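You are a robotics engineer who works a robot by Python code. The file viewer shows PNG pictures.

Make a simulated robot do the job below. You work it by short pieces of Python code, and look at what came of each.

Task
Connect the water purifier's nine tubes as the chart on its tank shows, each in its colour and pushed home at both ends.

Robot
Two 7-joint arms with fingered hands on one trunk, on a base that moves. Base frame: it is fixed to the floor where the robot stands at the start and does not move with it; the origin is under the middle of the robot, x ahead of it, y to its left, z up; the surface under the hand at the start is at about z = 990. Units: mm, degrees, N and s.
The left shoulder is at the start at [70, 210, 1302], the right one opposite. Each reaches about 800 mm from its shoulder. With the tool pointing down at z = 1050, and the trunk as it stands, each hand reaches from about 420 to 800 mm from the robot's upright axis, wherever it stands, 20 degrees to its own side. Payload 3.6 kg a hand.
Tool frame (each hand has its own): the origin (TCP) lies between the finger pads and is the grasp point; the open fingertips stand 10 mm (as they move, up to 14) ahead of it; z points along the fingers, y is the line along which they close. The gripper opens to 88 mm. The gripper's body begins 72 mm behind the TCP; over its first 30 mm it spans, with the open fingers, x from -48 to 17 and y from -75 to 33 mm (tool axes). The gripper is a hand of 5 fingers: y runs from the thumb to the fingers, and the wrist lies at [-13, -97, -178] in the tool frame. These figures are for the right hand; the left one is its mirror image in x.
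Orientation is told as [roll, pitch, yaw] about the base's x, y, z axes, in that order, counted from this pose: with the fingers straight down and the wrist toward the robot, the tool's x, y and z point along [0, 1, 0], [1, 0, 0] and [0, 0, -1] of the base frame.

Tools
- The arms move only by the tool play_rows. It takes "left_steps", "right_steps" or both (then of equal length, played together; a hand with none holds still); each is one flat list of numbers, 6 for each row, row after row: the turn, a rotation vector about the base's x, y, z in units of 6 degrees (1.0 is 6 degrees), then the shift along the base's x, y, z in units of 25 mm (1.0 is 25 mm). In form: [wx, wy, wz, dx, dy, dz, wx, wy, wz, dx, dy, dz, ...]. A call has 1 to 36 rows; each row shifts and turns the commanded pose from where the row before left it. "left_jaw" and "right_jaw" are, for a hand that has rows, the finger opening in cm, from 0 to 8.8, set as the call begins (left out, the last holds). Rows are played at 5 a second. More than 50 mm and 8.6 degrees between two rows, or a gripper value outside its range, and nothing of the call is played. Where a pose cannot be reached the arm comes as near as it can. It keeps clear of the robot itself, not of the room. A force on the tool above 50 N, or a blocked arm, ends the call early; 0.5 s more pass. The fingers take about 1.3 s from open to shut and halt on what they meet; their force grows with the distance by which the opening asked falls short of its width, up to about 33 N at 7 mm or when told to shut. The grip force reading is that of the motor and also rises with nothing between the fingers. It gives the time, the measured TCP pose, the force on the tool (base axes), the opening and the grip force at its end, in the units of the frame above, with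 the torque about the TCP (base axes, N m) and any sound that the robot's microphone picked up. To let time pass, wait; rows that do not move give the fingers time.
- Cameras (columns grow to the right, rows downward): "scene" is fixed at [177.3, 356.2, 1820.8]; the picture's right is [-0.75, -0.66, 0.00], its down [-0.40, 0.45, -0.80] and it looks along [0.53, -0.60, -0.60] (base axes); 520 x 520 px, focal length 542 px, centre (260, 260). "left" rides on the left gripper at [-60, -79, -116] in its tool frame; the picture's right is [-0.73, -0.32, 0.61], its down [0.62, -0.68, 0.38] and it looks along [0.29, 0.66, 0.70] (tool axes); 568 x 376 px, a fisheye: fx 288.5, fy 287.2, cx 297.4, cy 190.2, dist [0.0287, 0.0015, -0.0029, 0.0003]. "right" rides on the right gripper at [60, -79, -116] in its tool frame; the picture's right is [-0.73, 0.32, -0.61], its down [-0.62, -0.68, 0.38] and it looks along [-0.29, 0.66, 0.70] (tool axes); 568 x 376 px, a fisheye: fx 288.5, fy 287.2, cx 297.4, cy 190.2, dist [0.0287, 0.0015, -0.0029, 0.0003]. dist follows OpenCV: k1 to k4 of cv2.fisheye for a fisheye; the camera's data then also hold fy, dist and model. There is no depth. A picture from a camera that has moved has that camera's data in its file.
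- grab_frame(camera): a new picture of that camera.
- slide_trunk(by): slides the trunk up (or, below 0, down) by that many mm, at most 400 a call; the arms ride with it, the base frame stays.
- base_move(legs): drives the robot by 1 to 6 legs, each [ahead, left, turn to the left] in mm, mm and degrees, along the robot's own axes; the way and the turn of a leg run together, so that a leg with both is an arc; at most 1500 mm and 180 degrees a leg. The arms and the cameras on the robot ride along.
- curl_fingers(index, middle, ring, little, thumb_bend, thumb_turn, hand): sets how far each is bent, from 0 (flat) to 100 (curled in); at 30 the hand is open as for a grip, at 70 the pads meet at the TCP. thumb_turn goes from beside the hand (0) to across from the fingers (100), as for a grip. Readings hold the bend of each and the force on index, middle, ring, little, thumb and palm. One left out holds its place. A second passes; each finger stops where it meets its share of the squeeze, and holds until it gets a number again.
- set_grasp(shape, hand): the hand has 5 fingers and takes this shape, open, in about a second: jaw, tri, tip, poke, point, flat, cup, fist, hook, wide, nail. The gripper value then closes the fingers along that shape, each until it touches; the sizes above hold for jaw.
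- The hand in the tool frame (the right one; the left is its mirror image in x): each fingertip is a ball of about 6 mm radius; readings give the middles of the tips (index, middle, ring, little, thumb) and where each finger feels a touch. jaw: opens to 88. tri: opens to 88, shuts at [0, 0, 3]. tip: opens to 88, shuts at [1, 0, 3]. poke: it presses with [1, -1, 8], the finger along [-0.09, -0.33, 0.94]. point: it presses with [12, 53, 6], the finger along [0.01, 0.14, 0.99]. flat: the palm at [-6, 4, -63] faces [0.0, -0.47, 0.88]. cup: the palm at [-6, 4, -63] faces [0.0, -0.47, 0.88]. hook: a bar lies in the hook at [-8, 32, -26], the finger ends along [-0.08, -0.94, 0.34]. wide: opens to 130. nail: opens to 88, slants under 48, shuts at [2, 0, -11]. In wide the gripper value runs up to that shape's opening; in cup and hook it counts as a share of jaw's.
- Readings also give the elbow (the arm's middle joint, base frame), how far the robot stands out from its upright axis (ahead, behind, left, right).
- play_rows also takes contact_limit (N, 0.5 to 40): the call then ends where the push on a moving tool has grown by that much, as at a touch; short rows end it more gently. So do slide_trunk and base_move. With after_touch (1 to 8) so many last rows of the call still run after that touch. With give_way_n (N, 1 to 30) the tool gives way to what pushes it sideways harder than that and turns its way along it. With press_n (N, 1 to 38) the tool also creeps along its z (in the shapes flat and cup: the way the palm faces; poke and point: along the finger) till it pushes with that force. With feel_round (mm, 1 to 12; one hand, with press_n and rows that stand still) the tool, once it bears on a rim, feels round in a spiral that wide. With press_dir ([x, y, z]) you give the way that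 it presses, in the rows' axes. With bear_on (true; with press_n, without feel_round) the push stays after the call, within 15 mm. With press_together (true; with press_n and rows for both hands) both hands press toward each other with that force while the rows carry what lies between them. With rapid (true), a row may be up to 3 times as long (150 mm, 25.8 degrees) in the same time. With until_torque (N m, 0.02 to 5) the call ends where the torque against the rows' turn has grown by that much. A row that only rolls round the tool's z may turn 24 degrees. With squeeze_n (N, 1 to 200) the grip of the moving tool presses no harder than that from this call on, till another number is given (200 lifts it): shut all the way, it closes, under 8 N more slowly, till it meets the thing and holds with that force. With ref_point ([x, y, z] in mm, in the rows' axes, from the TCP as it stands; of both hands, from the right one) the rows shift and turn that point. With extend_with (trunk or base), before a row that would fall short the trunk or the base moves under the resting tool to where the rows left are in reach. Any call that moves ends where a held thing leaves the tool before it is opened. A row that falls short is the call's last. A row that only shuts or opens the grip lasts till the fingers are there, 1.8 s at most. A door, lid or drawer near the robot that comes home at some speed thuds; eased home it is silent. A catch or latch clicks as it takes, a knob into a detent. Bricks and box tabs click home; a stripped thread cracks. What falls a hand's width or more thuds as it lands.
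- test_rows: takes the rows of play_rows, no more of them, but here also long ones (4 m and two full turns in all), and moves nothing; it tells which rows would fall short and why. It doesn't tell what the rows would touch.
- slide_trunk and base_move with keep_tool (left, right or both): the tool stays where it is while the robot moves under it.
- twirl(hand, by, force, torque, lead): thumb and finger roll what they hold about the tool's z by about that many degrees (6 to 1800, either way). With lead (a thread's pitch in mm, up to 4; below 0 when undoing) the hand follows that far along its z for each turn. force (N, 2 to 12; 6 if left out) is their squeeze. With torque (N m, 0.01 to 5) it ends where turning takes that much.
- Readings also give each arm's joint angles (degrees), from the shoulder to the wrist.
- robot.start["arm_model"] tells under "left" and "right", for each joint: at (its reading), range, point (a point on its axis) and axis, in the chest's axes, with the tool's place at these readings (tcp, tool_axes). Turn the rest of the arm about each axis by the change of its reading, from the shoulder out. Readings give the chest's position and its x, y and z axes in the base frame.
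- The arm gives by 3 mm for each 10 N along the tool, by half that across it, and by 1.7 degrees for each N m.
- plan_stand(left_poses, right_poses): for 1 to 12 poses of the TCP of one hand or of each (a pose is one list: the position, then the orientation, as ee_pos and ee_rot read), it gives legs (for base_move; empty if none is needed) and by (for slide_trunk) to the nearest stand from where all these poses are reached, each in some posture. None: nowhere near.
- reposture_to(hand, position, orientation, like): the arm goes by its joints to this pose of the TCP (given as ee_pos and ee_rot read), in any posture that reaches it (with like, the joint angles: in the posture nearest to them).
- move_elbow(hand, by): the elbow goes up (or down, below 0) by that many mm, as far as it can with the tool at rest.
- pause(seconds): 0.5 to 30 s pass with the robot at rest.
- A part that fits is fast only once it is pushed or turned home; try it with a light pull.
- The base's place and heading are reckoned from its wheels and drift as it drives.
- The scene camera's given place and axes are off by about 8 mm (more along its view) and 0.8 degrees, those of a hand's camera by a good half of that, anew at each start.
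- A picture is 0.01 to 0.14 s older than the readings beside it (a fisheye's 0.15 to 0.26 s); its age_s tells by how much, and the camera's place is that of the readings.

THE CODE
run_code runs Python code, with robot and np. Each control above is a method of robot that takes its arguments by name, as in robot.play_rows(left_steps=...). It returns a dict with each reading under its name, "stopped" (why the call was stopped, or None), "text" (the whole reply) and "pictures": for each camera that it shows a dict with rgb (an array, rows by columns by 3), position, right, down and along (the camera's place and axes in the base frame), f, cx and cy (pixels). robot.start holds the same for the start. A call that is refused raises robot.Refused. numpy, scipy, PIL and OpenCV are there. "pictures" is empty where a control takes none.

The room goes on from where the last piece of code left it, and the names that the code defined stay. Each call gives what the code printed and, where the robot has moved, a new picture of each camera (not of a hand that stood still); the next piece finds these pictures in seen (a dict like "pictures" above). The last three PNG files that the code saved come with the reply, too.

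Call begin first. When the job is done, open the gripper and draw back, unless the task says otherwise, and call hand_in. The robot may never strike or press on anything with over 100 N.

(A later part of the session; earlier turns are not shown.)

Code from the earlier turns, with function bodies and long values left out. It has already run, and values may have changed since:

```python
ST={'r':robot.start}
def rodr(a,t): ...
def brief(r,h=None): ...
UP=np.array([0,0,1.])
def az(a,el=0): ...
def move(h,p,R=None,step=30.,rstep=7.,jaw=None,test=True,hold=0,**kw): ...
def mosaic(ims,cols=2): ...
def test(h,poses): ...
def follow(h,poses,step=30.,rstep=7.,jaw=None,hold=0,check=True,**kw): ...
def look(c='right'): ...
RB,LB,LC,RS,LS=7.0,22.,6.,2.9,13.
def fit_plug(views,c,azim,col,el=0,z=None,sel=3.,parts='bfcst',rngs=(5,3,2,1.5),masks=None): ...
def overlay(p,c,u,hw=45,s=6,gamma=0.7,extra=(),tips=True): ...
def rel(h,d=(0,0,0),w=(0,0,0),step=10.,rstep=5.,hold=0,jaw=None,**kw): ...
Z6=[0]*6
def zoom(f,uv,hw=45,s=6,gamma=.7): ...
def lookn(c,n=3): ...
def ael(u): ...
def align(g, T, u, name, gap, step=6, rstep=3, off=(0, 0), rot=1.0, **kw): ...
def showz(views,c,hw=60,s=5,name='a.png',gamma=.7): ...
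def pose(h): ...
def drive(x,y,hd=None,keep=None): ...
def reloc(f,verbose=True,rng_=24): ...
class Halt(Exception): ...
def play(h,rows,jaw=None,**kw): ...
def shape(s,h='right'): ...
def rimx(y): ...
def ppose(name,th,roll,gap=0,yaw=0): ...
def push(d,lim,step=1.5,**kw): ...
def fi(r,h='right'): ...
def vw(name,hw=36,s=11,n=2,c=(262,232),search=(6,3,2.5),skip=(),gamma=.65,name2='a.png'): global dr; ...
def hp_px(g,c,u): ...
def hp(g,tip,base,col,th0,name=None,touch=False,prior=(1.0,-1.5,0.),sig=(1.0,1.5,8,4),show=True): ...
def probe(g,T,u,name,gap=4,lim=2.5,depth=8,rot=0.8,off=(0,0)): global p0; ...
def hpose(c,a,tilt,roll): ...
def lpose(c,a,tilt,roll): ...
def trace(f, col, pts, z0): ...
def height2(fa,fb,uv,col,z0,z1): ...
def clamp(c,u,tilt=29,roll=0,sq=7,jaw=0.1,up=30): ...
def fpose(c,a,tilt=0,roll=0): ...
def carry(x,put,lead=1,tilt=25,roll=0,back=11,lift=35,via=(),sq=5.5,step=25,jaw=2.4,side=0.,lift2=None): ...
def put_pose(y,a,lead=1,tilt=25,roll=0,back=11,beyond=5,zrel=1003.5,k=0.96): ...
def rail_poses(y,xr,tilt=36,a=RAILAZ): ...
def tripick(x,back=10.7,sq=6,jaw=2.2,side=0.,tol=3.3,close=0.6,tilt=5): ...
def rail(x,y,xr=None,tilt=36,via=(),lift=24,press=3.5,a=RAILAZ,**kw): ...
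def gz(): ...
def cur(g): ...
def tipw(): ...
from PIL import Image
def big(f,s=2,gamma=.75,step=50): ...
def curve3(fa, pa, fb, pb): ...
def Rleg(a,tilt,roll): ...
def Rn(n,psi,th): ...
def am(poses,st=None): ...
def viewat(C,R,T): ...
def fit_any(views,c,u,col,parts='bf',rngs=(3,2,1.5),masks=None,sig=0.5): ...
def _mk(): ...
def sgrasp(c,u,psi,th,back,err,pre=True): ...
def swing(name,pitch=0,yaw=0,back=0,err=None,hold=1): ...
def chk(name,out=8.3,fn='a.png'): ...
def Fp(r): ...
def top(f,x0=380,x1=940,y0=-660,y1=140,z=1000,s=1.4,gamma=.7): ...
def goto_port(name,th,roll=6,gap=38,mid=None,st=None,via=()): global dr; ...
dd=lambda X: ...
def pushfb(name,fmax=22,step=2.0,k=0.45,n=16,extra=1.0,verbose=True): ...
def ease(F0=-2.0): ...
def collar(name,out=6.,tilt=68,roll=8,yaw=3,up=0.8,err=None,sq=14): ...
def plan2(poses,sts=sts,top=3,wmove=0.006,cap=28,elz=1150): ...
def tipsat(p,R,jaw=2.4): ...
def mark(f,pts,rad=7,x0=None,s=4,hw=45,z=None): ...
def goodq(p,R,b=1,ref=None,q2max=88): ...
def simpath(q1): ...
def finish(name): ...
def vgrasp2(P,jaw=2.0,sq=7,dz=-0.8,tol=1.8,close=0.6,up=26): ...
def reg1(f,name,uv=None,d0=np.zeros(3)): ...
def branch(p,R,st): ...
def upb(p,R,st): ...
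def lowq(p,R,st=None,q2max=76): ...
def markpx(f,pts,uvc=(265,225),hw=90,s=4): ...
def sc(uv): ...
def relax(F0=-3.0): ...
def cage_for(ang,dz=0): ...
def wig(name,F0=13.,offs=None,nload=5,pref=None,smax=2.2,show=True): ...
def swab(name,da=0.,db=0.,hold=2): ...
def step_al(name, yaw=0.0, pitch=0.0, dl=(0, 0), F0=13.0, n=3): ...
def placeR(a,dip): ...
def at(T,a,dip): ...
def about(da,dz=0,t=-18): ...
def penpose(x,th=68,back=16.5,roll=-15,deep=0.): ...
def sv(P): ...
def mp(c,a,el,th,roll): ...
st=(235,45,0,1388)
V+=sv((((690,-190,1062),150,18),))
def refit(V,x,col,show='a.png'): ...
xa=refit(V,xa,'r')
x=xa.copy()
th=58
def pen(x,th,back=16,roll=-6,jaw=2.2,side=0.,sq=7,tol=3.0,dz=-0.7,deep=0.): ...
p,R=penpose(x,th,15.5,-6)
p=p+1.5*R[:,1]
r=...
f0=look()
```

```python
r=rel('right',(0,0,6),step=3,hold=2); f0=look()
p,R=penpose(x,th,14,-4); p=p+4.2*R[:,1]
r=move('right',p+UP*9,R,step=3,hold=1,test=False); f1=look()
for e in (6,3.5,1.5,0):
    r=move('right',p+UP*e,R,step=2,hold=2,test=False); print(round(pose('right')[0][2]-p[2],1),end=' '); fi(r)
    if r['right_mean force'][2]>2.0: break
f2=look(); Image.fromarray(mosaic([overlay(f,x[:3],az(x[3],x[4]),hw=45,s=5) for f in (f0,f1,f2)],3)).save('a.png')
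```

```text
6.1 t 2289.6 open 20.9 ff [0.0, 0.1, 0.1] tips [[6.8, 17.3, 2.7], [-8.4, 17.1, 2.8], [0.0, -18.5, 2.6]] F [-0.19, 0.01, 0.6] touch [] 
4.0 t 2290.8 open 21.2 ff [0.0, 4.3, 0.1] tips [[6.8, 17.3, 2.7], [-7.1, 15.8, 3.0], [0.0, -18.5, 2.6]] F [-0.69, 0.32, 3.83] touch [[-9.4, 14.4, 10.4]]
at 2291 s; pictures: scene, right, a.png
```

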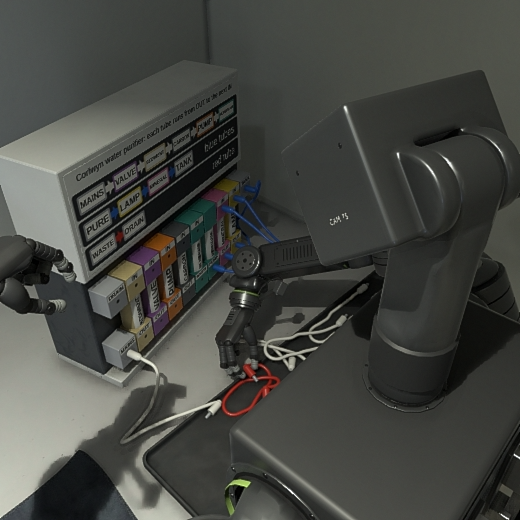

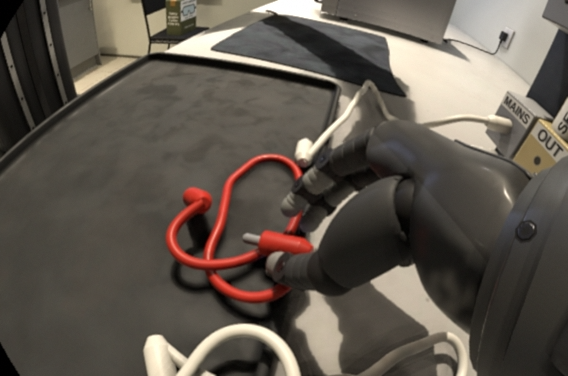

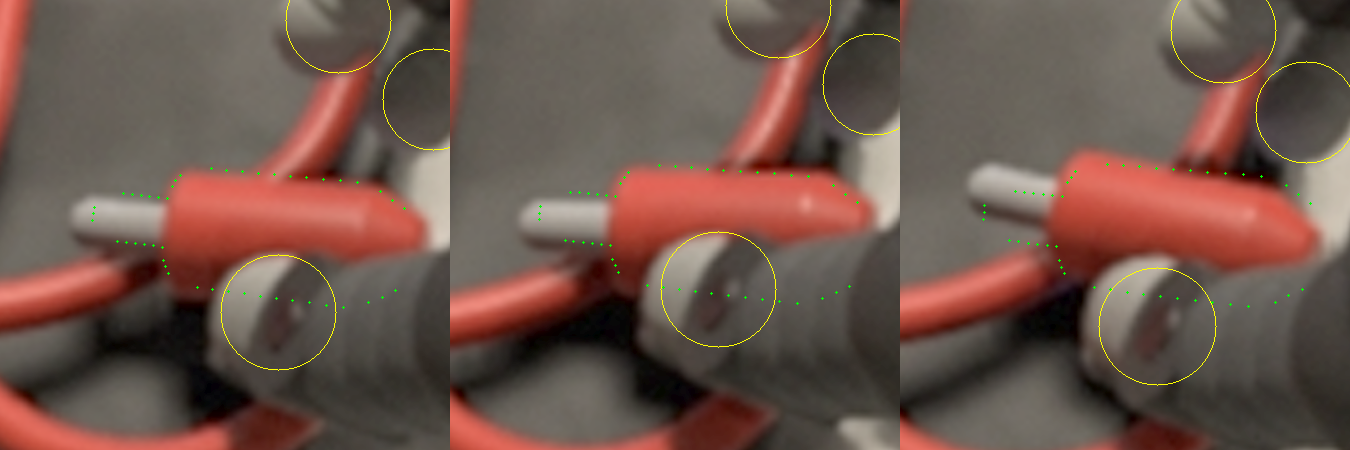

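```python
p1,R1=pose('right'); u=az(x[3],x[4])
r=rel('right',-u*1.5-R1[:,1]*1.5+UP*0.0,step=2,hold=1); fi(r)
r=rel('right',-R1[:,1]*1.5,step=0.5,hold=5,jaw=0.6,squeeze_n=7); fi(r); f1=look()
r=rel('right',(0,0,14),step=4,hold=2); fi(r); f2=look()
Image.fromarray(mosaic([zoom(f,(280,232),45,7,.65) for f in (f1,f2)],2)).save('a.png')
```

```text
t 2291.7 open 23.4 ff [0.0, 3.7, 0.0] tips [[6.8, 17.3, 2.7], [-7.2, 17.9, 4.2], [-0.3, -16.9, 2.4]] F [-1.9, 0.7, 4.0] touch [[-10.7, 17.1, 9.7]] 
t 2294.1 open 11.1 ff [2.6, 5.6, 5.1] tips [[6.9, 8.5, 2.7], [-6.5, 10.9, 3.4], [1.5, -8.4, 1.7]] F [-0.5, 1.03, 3.72] touch [[4.4, 6.1, 5.4], [-7.7, 7.5, 4.9], [-0.7, -4.8, 3.0]] 
t 2295.4 open 10.1 ff [0.4, 2.7, 2.9] tips [[6.9, 8.5, 2.7], [-7.0, 11.1, 2.5], [0.0, -9.4, 1.9]] F [-0.1, 0.13, -0.5] touch [[3.5, 5.9, 5.7], [-6.8, 7.8, 2.3], [-2.2, -4.4, 2.8]]
at 2295 s; pictures: scene, right, a.png
```

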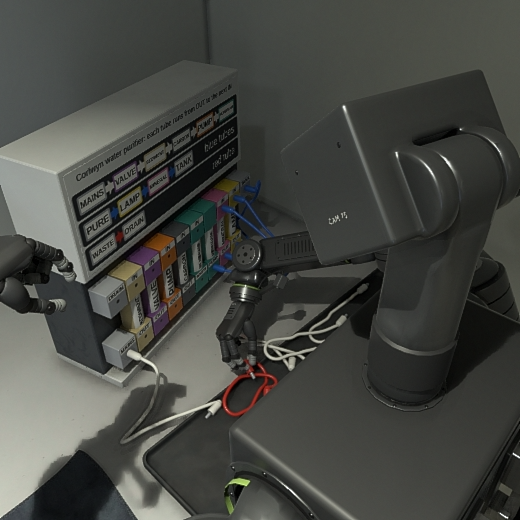

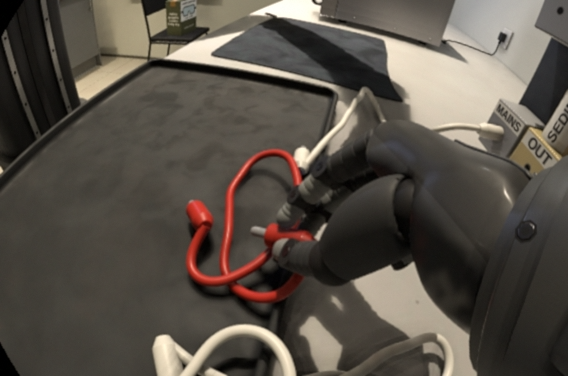

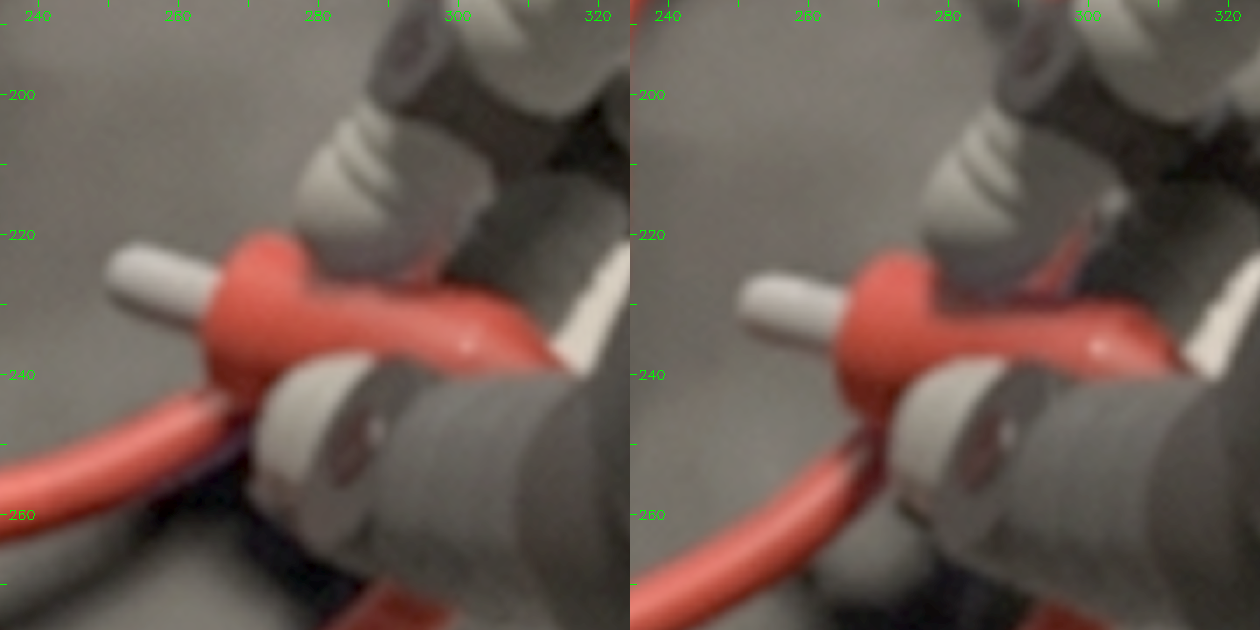

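```python
r=play('right',[Z6]*5,jaw=0.3,squeeze_n=7); fi(r); f1=lookn('right',2)
r=play('right',[Z6]*10); fi(r); f2=lookn('right',2)
Image.fromarray(mosaic([zoom(f,(280,232),45,7,.65) for f in (f1,f2)],2)).save('a.png')
```

```text
t 2296.6 open 10.1 ff [0.5, 3.0, 3.1] tips [[6.9, 8.5, 2.7], [-7.0, 11.1, 2.5], [1.2, -8.7, 2.1]] F [0.05, -0.09, -0.29] touch [[3.8, 6.7, 5.6], [-7.0, 7.3, 2.8], [-2.9, -5.5, 2.8]] 
t 2298.7 open 8.6 ff [0.2, 2.8, 2.7] tips [[7.7, 8.0, 2.3], [-8.3, 10.8, 3.4], [0.0, -9.7, 1.4]] F [-0.32, 0.17, -0.2] touch [[-6.8, 7.5, 3.1], [-1.5, -5.4, 3.0]] 
at 2299 s; pictures: scene, a.png
```

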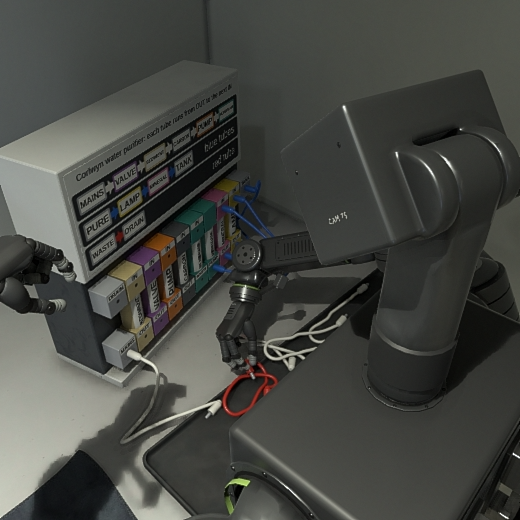

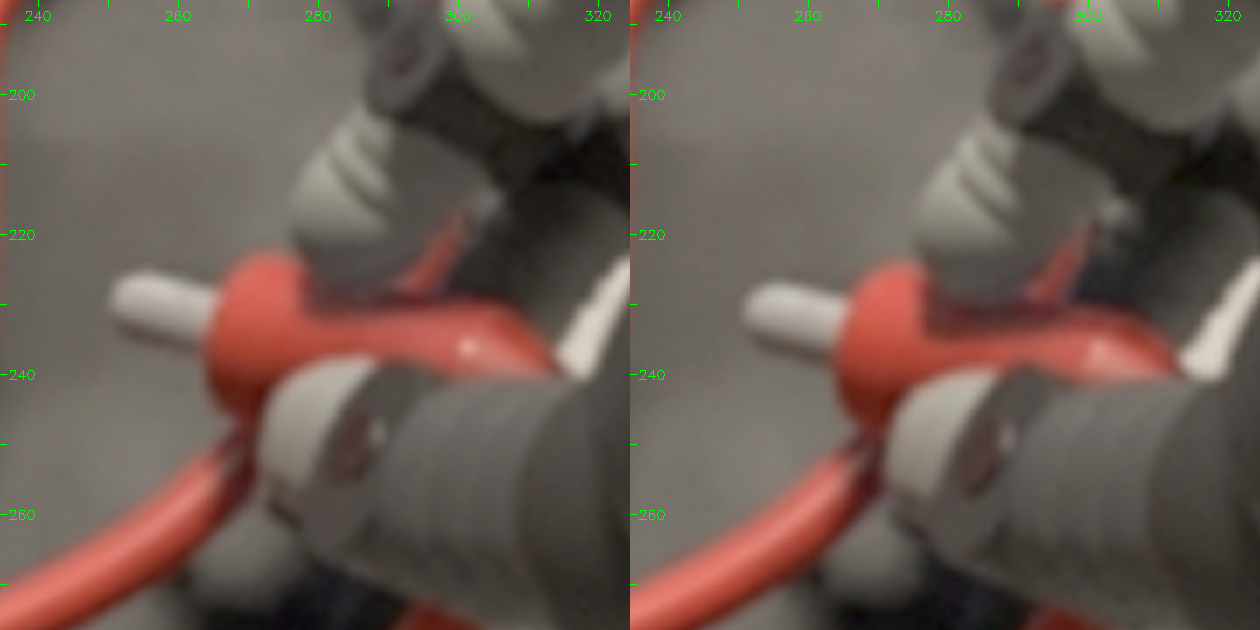

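```python
T,u=hp(f2,(250.7,229.5),(263.6,233.5),'r',62,prior=(0.5,-3.5,0.),sig=(1.0,2,10,8))
c=T-LS*u; print(c.round(1),ael(u),rimx(-160))
p0_,R0_=pose('right'); cg=c-14*u
dR=rodr(UP,np.radians(138-ael(u)[0])); tgt=np.array([rimx(-160)-2.0,-160,1016.5])
p1=tgt+dR@(p0_-cg); R1=dR@R0_; print(np.round(tipsat(p1,R1,0.8),1))
r=follow('right',[(p1+UP*6,R1)],step=8,rstep=8,hold=0); fi(r)
r=move('right',p1-UP*5,R1,step=2,contact_limit=2.5,test=False); fi(r); print(pose('right')[0]-p1)
f1=look(); Image.fromarray(zoom(f1,(280,232),45,7,.65)).save('a.png')
```

```text
front,ey,ev,th,yaw [15.  -0.3 -5.2 49.8  7.1] cost 3.4 nE 9 apex [250.8 229.6] base [264.3 233.8]
[ 652.4 -157.5 1022.2] (np.float64(163.5551600593471), np.float64(-16.672046213813918)) 669.6
[[ 667.8 -148.  1026.1]
 [ 677.9 -154.2 1018.6]
 [ 661.2 -168.5 1021.1]]
t 2300.0 open 8.6 ff [0.0, 2.8, 2.6] tips [[7.4, 6.9, 3.5], [-8.3, 10.8, 3.4], [0.0, -9.7, 1.4]] F [-0.4, 0.4, 0.3] touch [[-7.0, 6.8, 2.5], [-1.7, -5.7, 2.6]] 
t 2301.8 open 8.5 ff [0.6, 3.6, 4.2] tips [[6.4, 6.2, 2.1], [-8.3, 10.8, 3.4], [0.0, -9.7, 1.4]] F [-0.7, -0.2, 0.7] touch [[3.8, 5.4, 5.9], [-7.0, 7.5, 3.7], [-1.6, -5.7, 2.8]] stopped in row 6 (right h
[-0.61  0.12 -0.59]
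at 2302 s; pictures: scene, right, b.png, a.png
```

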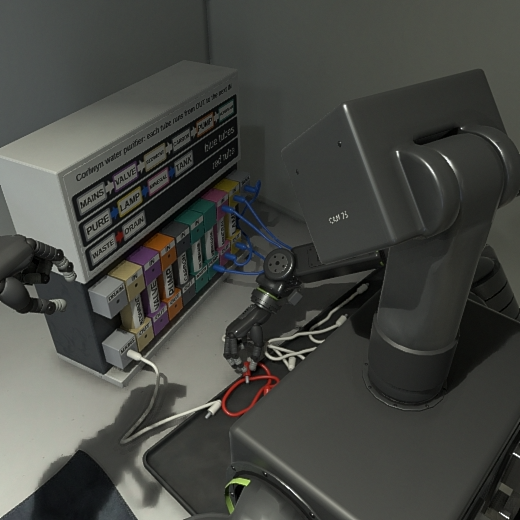

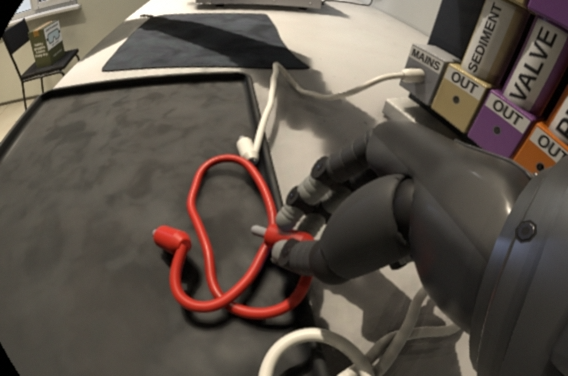

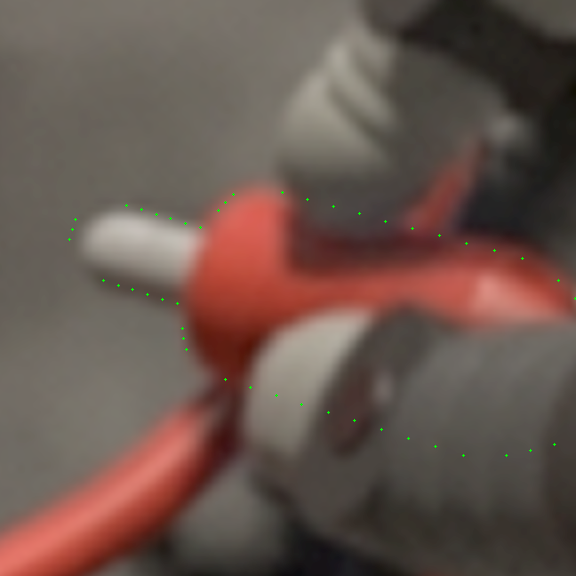

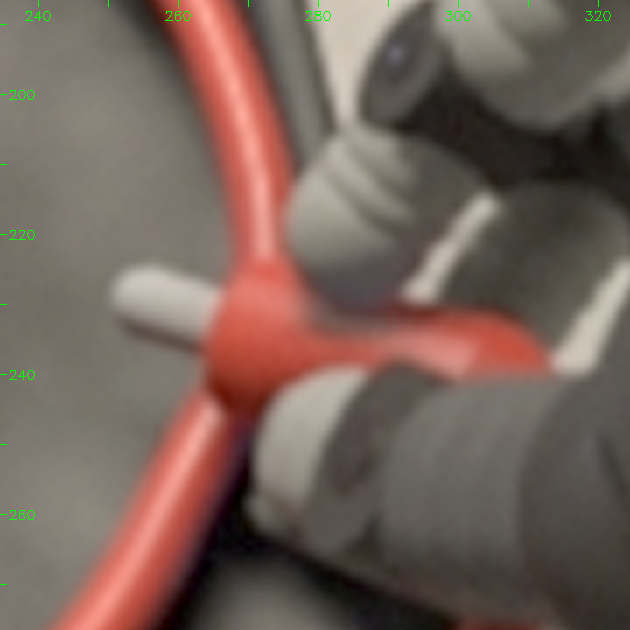

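```python
r=rel('right',(0,0,-1),step=1,hold=1); fi(r)
r=play('right',[Z6]*5,jaw=2.0,squeeze_n=200); fi(r); f1=lookn('right',2)
Image.fromarray(zoom(f1,(280,232),45,7,.65)).save('a.png'); print(np.round(tipsat(*pose('right'),2.0),1))
```

```text
t 2302.5 open 8.5 ff [1.0, 3.3, 4.5] tips [[6.4, 6.2, 2.1], [-8.3, 10.8, 3.4], [0.0, -9.7, 1.4]] F [-0.1, -0.1, 0.7] touch [[3.6, 4.6, 5.5], [-6.5, 7.6, 2.9], [-1.6, -6.0, 2.8]] 
t 2304.5 open 19.9 ff [0.1, 0.0, 0.1] tips [[7.0, 15.0, 3.8], [-8.2, 15.7, 3.3], [-0.5, -16.1, 1.8]] F [0.06, -0.1, 0.51] touch [] 
[[ 670.7 -142.9 1025.3]
 [ 680.7 -149.1 1017.8]
 [ 657.5 -173.4 1019.6]]
at 2305 s; pictures: scene, right, a.png
```

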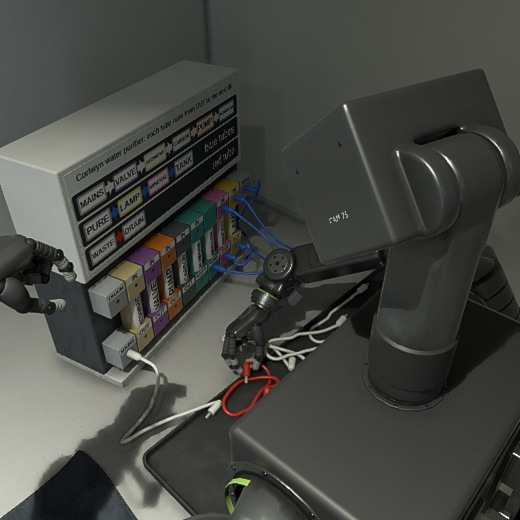

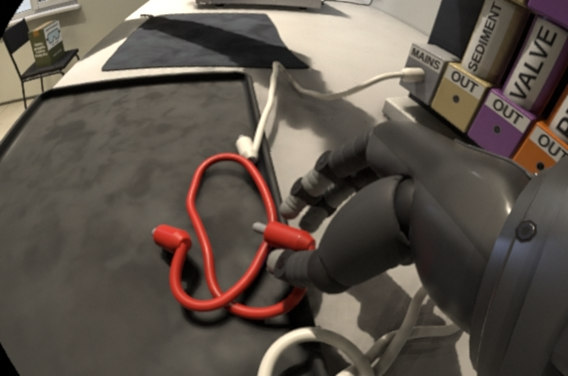

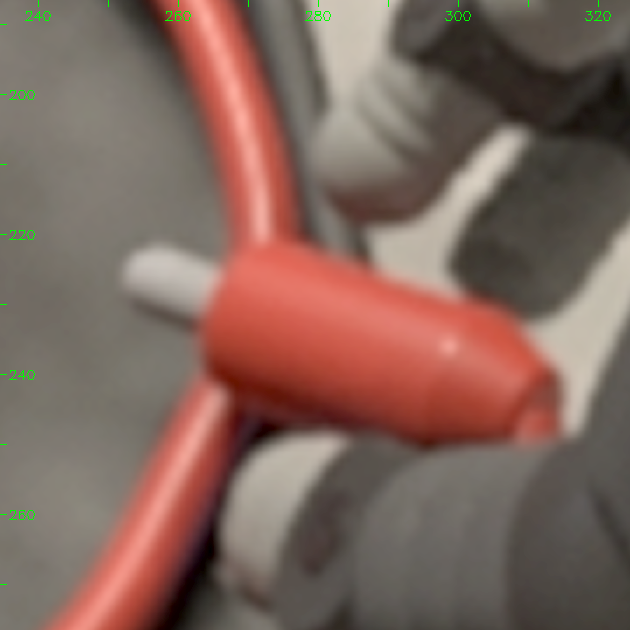

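```python
V=[f1]; r=rel('right',(0,0,28),step=7)
V+=sv((((655,-205,1052),85,10),))
xa=refit(V,np.r_[657.5,-151,1010,135,-22],'r')
showz(V,xa[:3],hw=60,s=5,name='b.png')
```

```text
refit [ 658.3 -148.9 1012.   129.8  -20. ] [38, 46] 0.35
at 2308 s; pictures: scene, right, a.png, b.png
```

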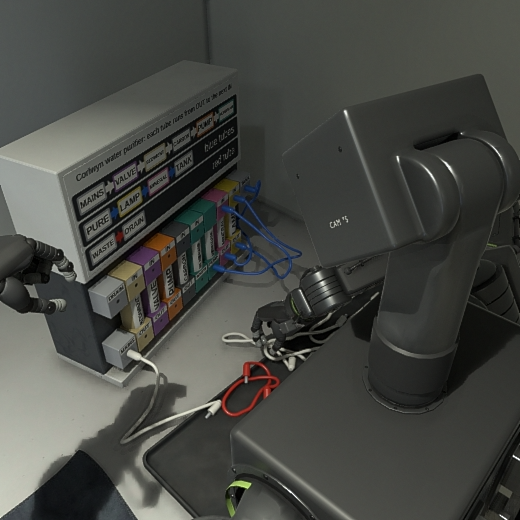

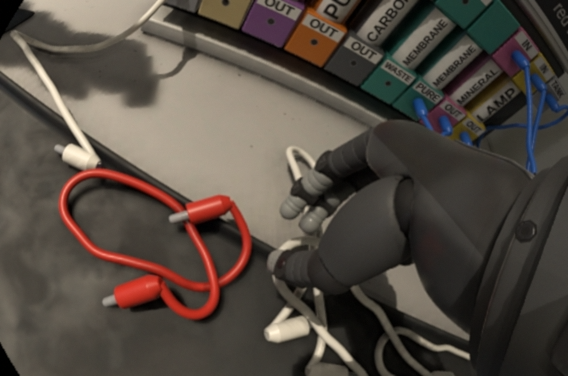

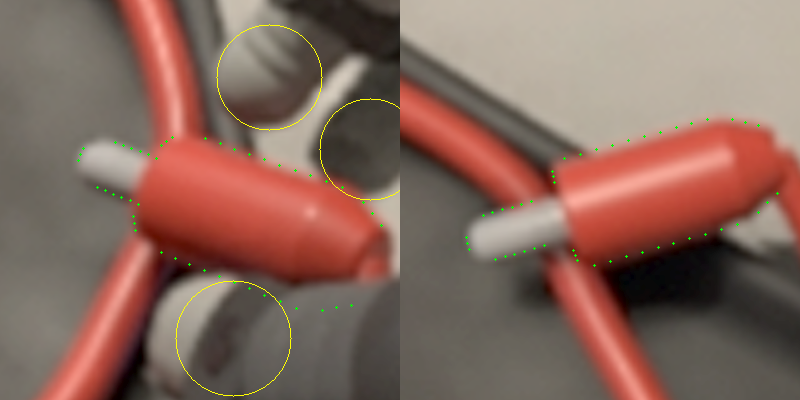

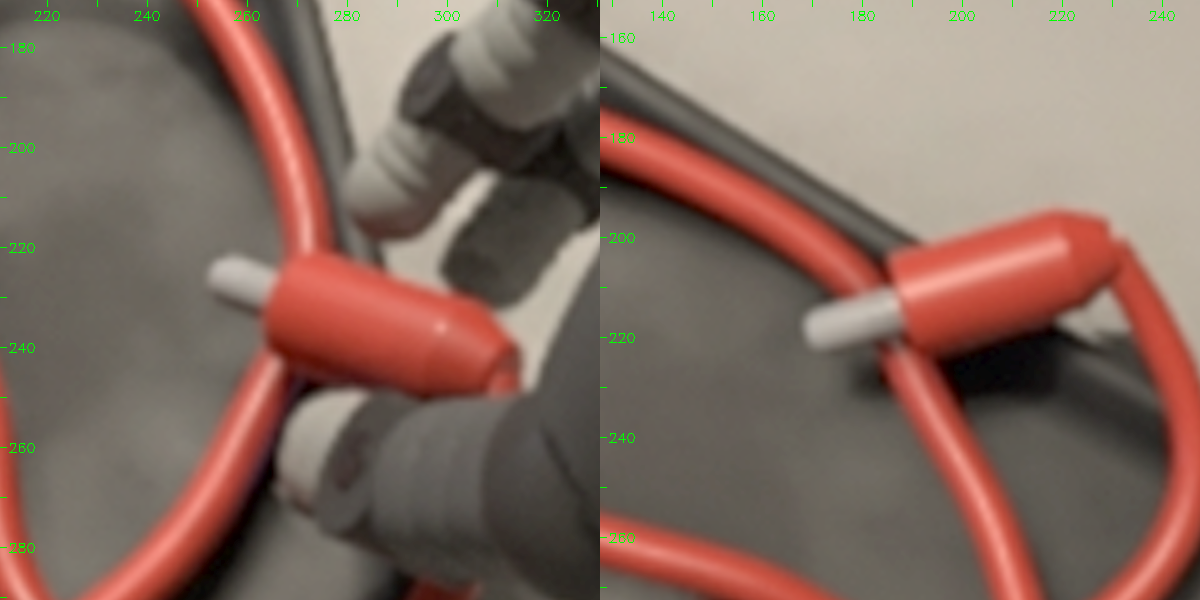

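```python
x=xa.copy(); th=54
try:
    r=pen(x,th,15,-4,2.3,side=0.5,dz=-0.7); f0=ST['f0']; f1=look()
    r=rel('right',(0,0,12),step=4,hold=2); fi(r); f2=look()
    Image.fromarray(mosaic([zoom(f,(280,232),45,5,.65) for f in (f0,f1,f2)],3)).save('a.png')
except Halt as e: print('HALT',e)
```

```text
[[677.2, -143.4, 1022.2], [685.2, -151.8, 1014.4], [654.2, -171.3, 1015.9]]
z-want -0.4
t 2313.5 open 22.5 ff [0.0, 0.0, 0.1] tips [[6.7, 17.5, 3.5], [-8.1, 16.7, 2.9], [-1.2, -17.7, 2.2]] F [0.4, 1.0, -0.4] touch [] 
t 2315.8 open 10.1 ff [2.9, 2.4, 5.5] tips [[7.3, 9.8, 2.8], [-8.0, 9.0, 3.0], [0.1, -11.2, 2.0]] F [-0.01, -0.22, -0.07] touch [[6.1, 7.2, 4.7], [-4.9, 6.4, 0.4], [-0.2, -6.4, 2.2]] 
t 2316.9 open 10.1 ff [2.8, 2.5, 5.5] tips [[7.3, 9.8, 2.8], [-8.0, 9.0, 3.0], [0.1, -11.2, 2.0]] F [0.22, -0.04, -0.37] touch [[6.2, 7.2, 3.6], [-4.4, 5.4, 0.3], [-0.3, -5.5, 1.7]]
at 2317 s; pictures: scene, right, a.png
```

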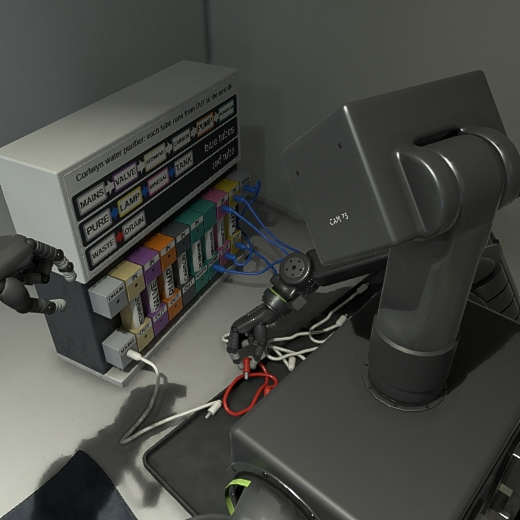

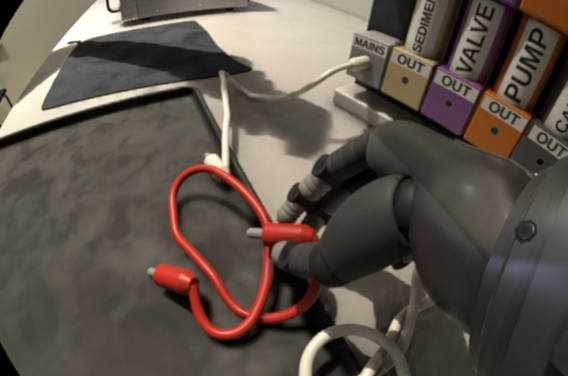

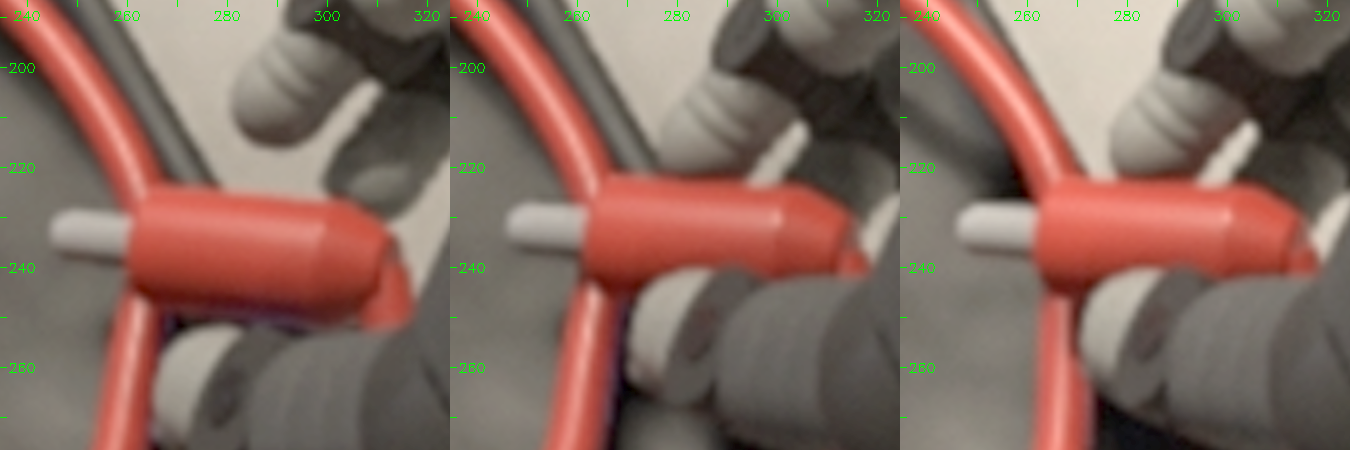

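```python
th=54; p,R=pose('right')
mid=[(p+UP*35,R),mp((700,-185,1100),90,-15,th,0),mp((760,-225,1090),45,-6,th,4)]
Pt=ppose('L5',th,6,44)
if test('right',mid+[Pt]):
    g=goto_port('L5',th,gap=44,mid=mid)
```

```text
t 2320.7 open 10.0 ff [2.8, 2.6, 5.1] tips [[7.3, 9.8, 2.8], [-8.0, 9.0, 3.0], [0.1, -11.2, 2.0]] F [-0.5, -0.1, 0.2] touch [[4.8, 6.5, 4.1], [-5.2, 6.2, 2.0], [0.4, -6.2, 2.6]] 
t 2322.8 open 10.0 ff [2.8, 2.8, 5.2] tips [[7.3, 9.8, 2.8], [-8.0, 9.0, 3.0], [-0.7, -10.5, 1.6]] F [0.27, -0.7, -0.01] touch [[4.9, 6.5, 4.7], [-4.2, 6.1, 1.5], [0.3, -5.7, 2.7]] 
right pos [813.2, -298.1, 1060.3] rot [54.0, 6.3, -79.1] F [0.0, 1.3, -0.3] open 10.0 grip 7.3 q [37.1, 52.8, -61.6, 99.8, -1.7, -66.8, 160.4] elbow [413.4, -406.0, 1233.8]
stopped None base [224.3, 42.1, -2.2] out [620.0, 267.0, 562.0, 515.0] chest [228.3, 39.5, 1389.2]
reg right [-0.85 -0.62 -0.66  0.    0.    0.06] {'L4': 0.09, 'L5': 0.14, 'U5': 0.02}
hole px [208.6 223.9]
at 2323 s; pictures: scene, right, a.png
```

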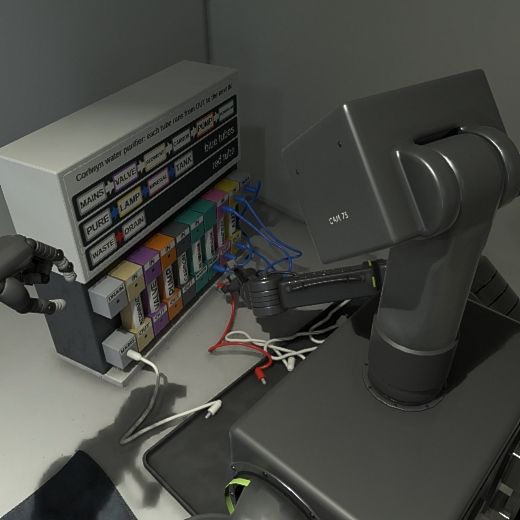

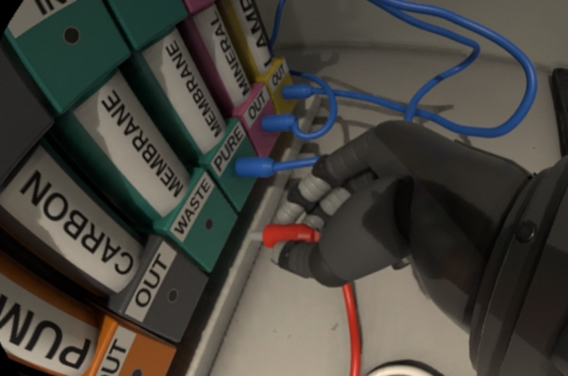

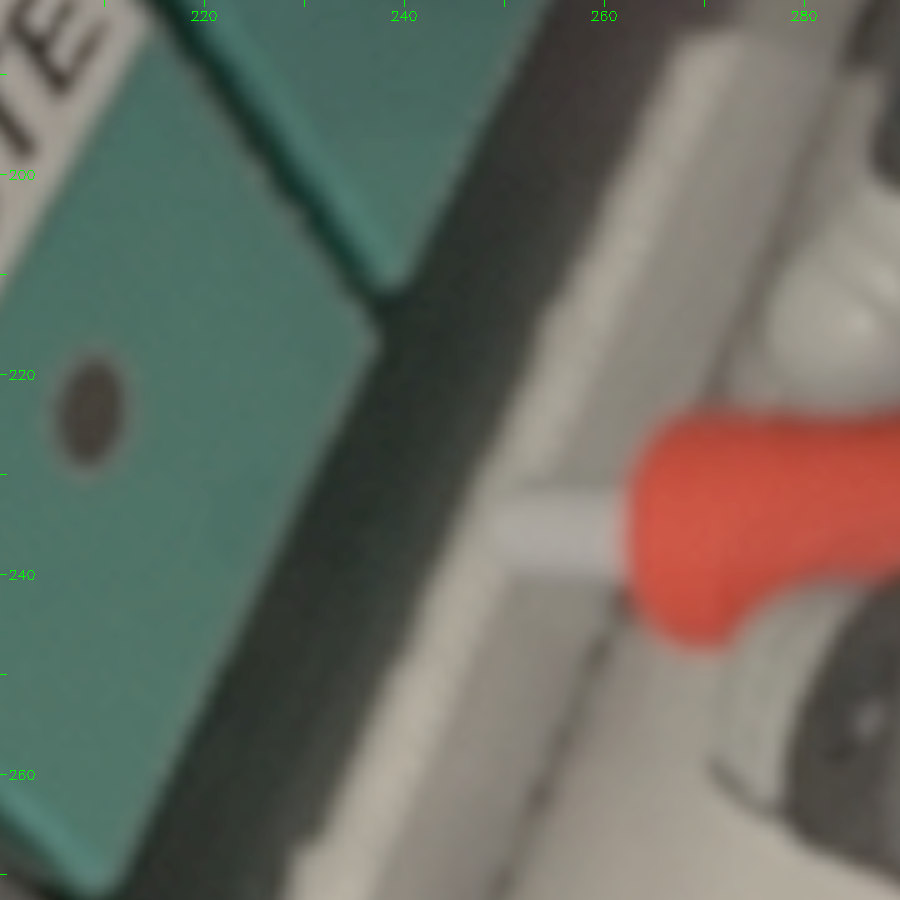

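```python
T,u=hp(g,(248.3,235.6),(262.3,235.8),'r',58,'L5',prior=(0.5,-1.0,0),sig=(1.0,1.2,10,8))
r=align(g,T,u,'L5',13,step=6,rstep=3,rot=0.7); fi(r); brief(r,'right')
g=vw('L5',c=(255,232),hw=36,s=11)
```

```text
front,ey,ev,th,yaw [14.9  0.8 -0.9 58.7 -4. ] cost 0.9 nE 9 apex [248.3 235.6] base [262.2 235.9]
tip rel port (n,r,up): [-29.54  -1.66  -3.8 ] axis az/el err [ 4.7 -4.2]
t 2324.0 open 10.0 ff [2.8, 2.8, 5.1] tips [[7.3, 9.8, 2.8], [-8.0, 9.0, 3.0], [-0.7, -10.5, 1.6]] F [0.01, -0.17, 0.03] touch [[5.2, 5.9, 4.3], [-5.4, 6.0, 2.6], [-0.2, -5.5, 2.5]] 
right pos [829.9, -295.7, 1062.8] rot [56.7, 6.4, -82.3] F [-0.6, -0.2, 1.1] open 10.0 grip 6.8 q [33.4, 47.1, -54.6, 96.2, -6.4, -68.6, 159.4] elbow [418.3, -386.9, 1210.5]
stopped None base [224.3, 42.1, -2.2] out [634.0, 267.0, 562.0, 496.0] chest [227.9, 40.7, 1392.2]
reg right [-2.29 -0.57 -1.23 -0.13  0.05  0.09] {'L4': 0.07, 'L5': 0.08, 'U5': 0.02}
hole px [228.7 233.8]
at 2324 s; pictures: scene, right, b.png, a.png
```

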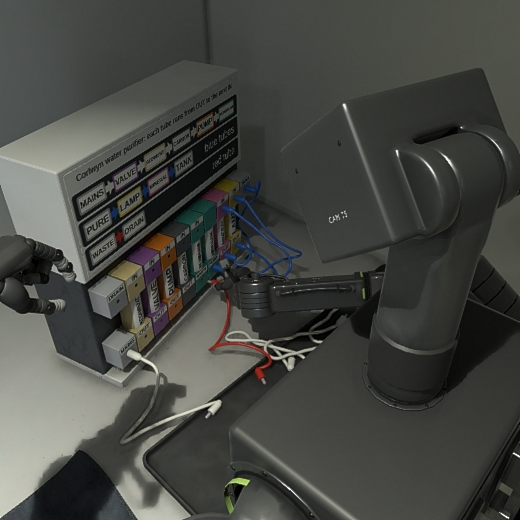

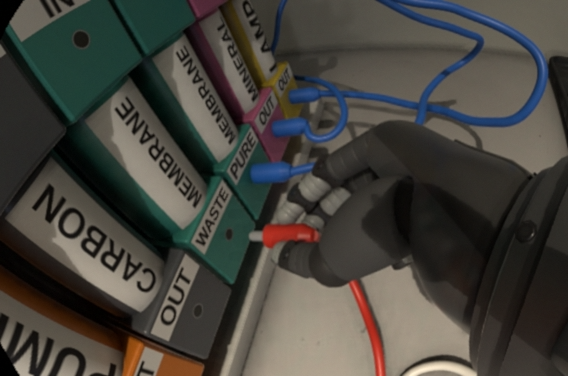

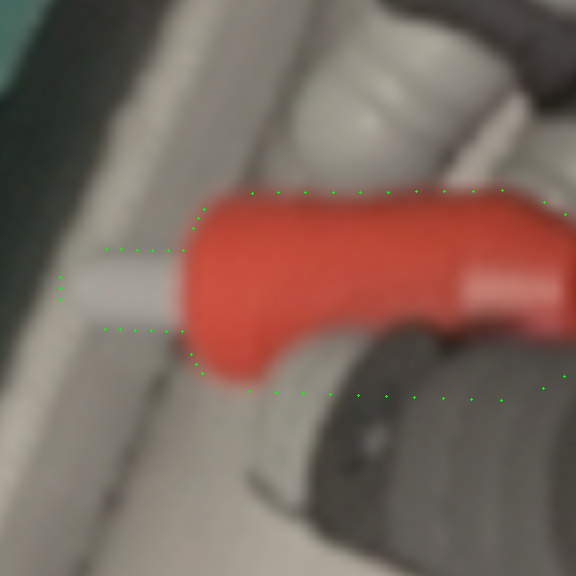

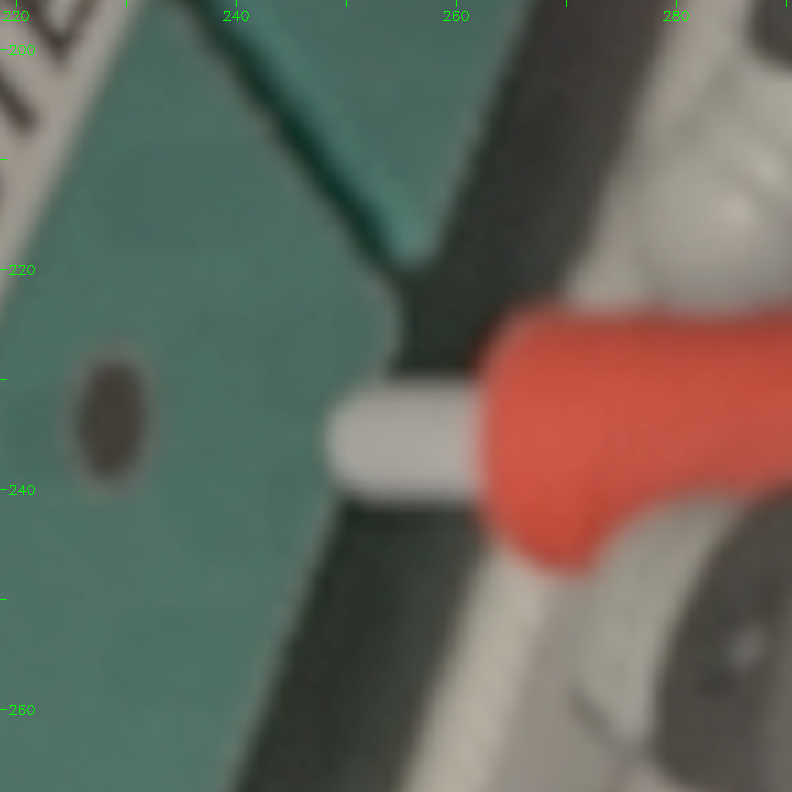

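```python
T,u=hp(g,(248.1,235.5),(262.1,235.6),'r',58,'L5',prior=(0.5,-1.0,0),sig=(1.0,1.2,10,8))
g=probe(g,T,u,'L5',rot=1.0)
```

```text
front,ey,ev,th,yaw [15.   0.8 -0.8 58.6 -4.1] cost 0.9 nE 9 apex [248.1 235.5] base [262.  235.8]
tip rel port (n,r,up): [-14.38   0.07  -0.52] axis az/el err [ 1.3 -1.6]
adv 2.2 F(n,r,z) [-1.2  0.7 -0.3] ff [3.2, 3.1, 0.0, 0.1, 5.7, 0.0] stop 
t 2327.5 open 10.0 ff [3.2, 3.1, 5.7] tips [[7.3, 9.8, 2.8], [-8.0, 9.0, 3.0], [-0.7, -10.5, 1.6]] F [-1.0, -0.9, -0.3] touch [[5.0, 5.6, 4.9], [-6.5, 5.6, 1.8], [-0.7, -6.2, 2.1]] stopped in row 10 (right 
reg right [-0.61 -1.71  0.23 -0.1   0.01  0.01] {'L4': 0.0, 'U5': 0.0}
hole px [255.4 235.9]
at 2327 s; pictures: scene, right, b.png, a.png
```

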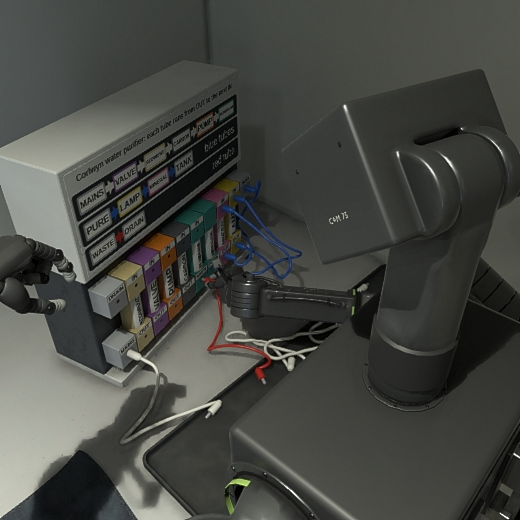

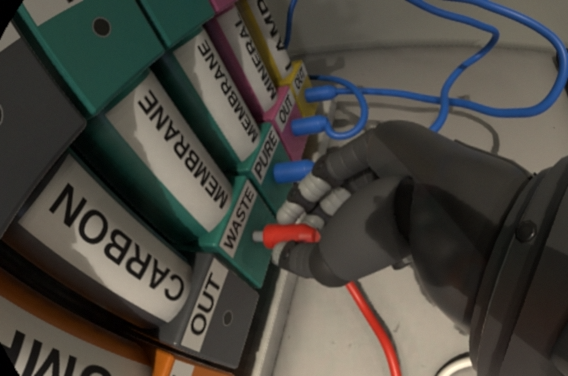

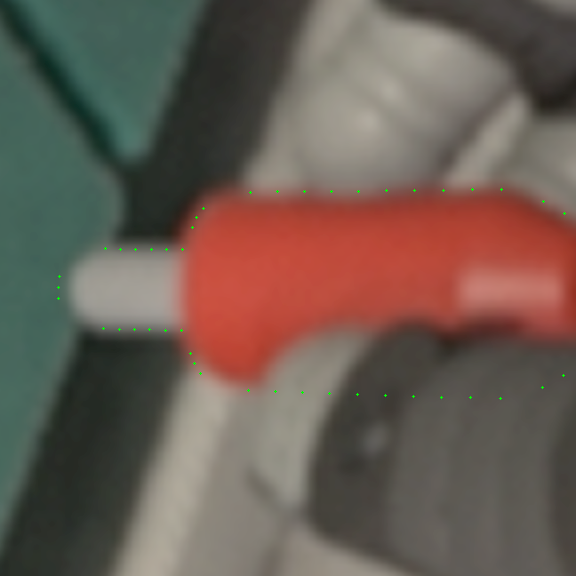

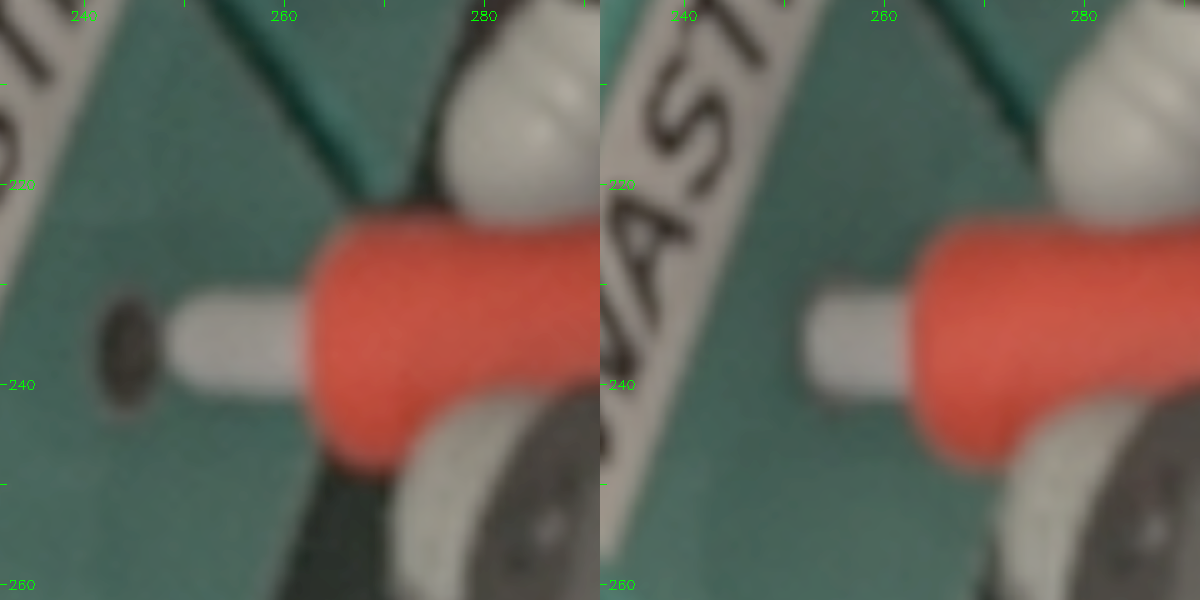

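```python
r=push(4,3.5,step=1.0); fi(r)
r=play('right',[Z6]*3,jaw=0.3,squeeze_n=12); fi(r)
ok=wig('L5',F0=10,offs=[],nload=3,smax=3.0)
g=chk('L5',out=4,fn='b.png')
```

```text
adv 5.2 F(n,r,z) [-0.4  0.3  0. ] ff [3.0, 3.1, 0.0, 0.0, 5.8, 0.0] stop 
t 2329.0 open 10.0 ff [3.0, 3.1, 5.8] tips [[7.3, 9.8, 2.8], [-8.0, 9.0, 3.0], [-0.7, -10.5, 1.6]] F [-0.3, -0.4, 0.0] touch [[5.0, 5.5, 4.5], [-6.2, 6.0, 2.3], [-0.4, -6.1, 2.2]] stopped in row 4 (right h
t 2329.7 open 8.7 ff [6.6, 6.2, 10.3] tips [[6.5, 9.3, 3.9], [-6.0, 9.3, 3.7], [-0.7, -10.5, 1.6]] F [-0.17, 0.07, 0.27] touch [[5.3, 5.5, 4.2], [-4.5, 5.5, 1.3], [0.7, -6.0, 1.8]] 
(0, 0) n,a,b [ 2.  -0.5  0.3] F [-3.4 -0.2  0.9] ff [7.1, 6.8, 11.2] op 8.7
(0, 0) n,a,b [ 4.5 -0.1 -0.8] F [-6.2  0.2  1.8] ff [7.8, 7.3, 11.7] op 8.7
(0, 0) n,a,b [ 5.3  0.2 -0.2] F [-8.6 -0.6  1.8] ff [7.7, 7.6, 12.8] op 8.8
NO SNAP L5 t 2332.4
at 2332 s; pictures: scene, right, a.png, b.png
```

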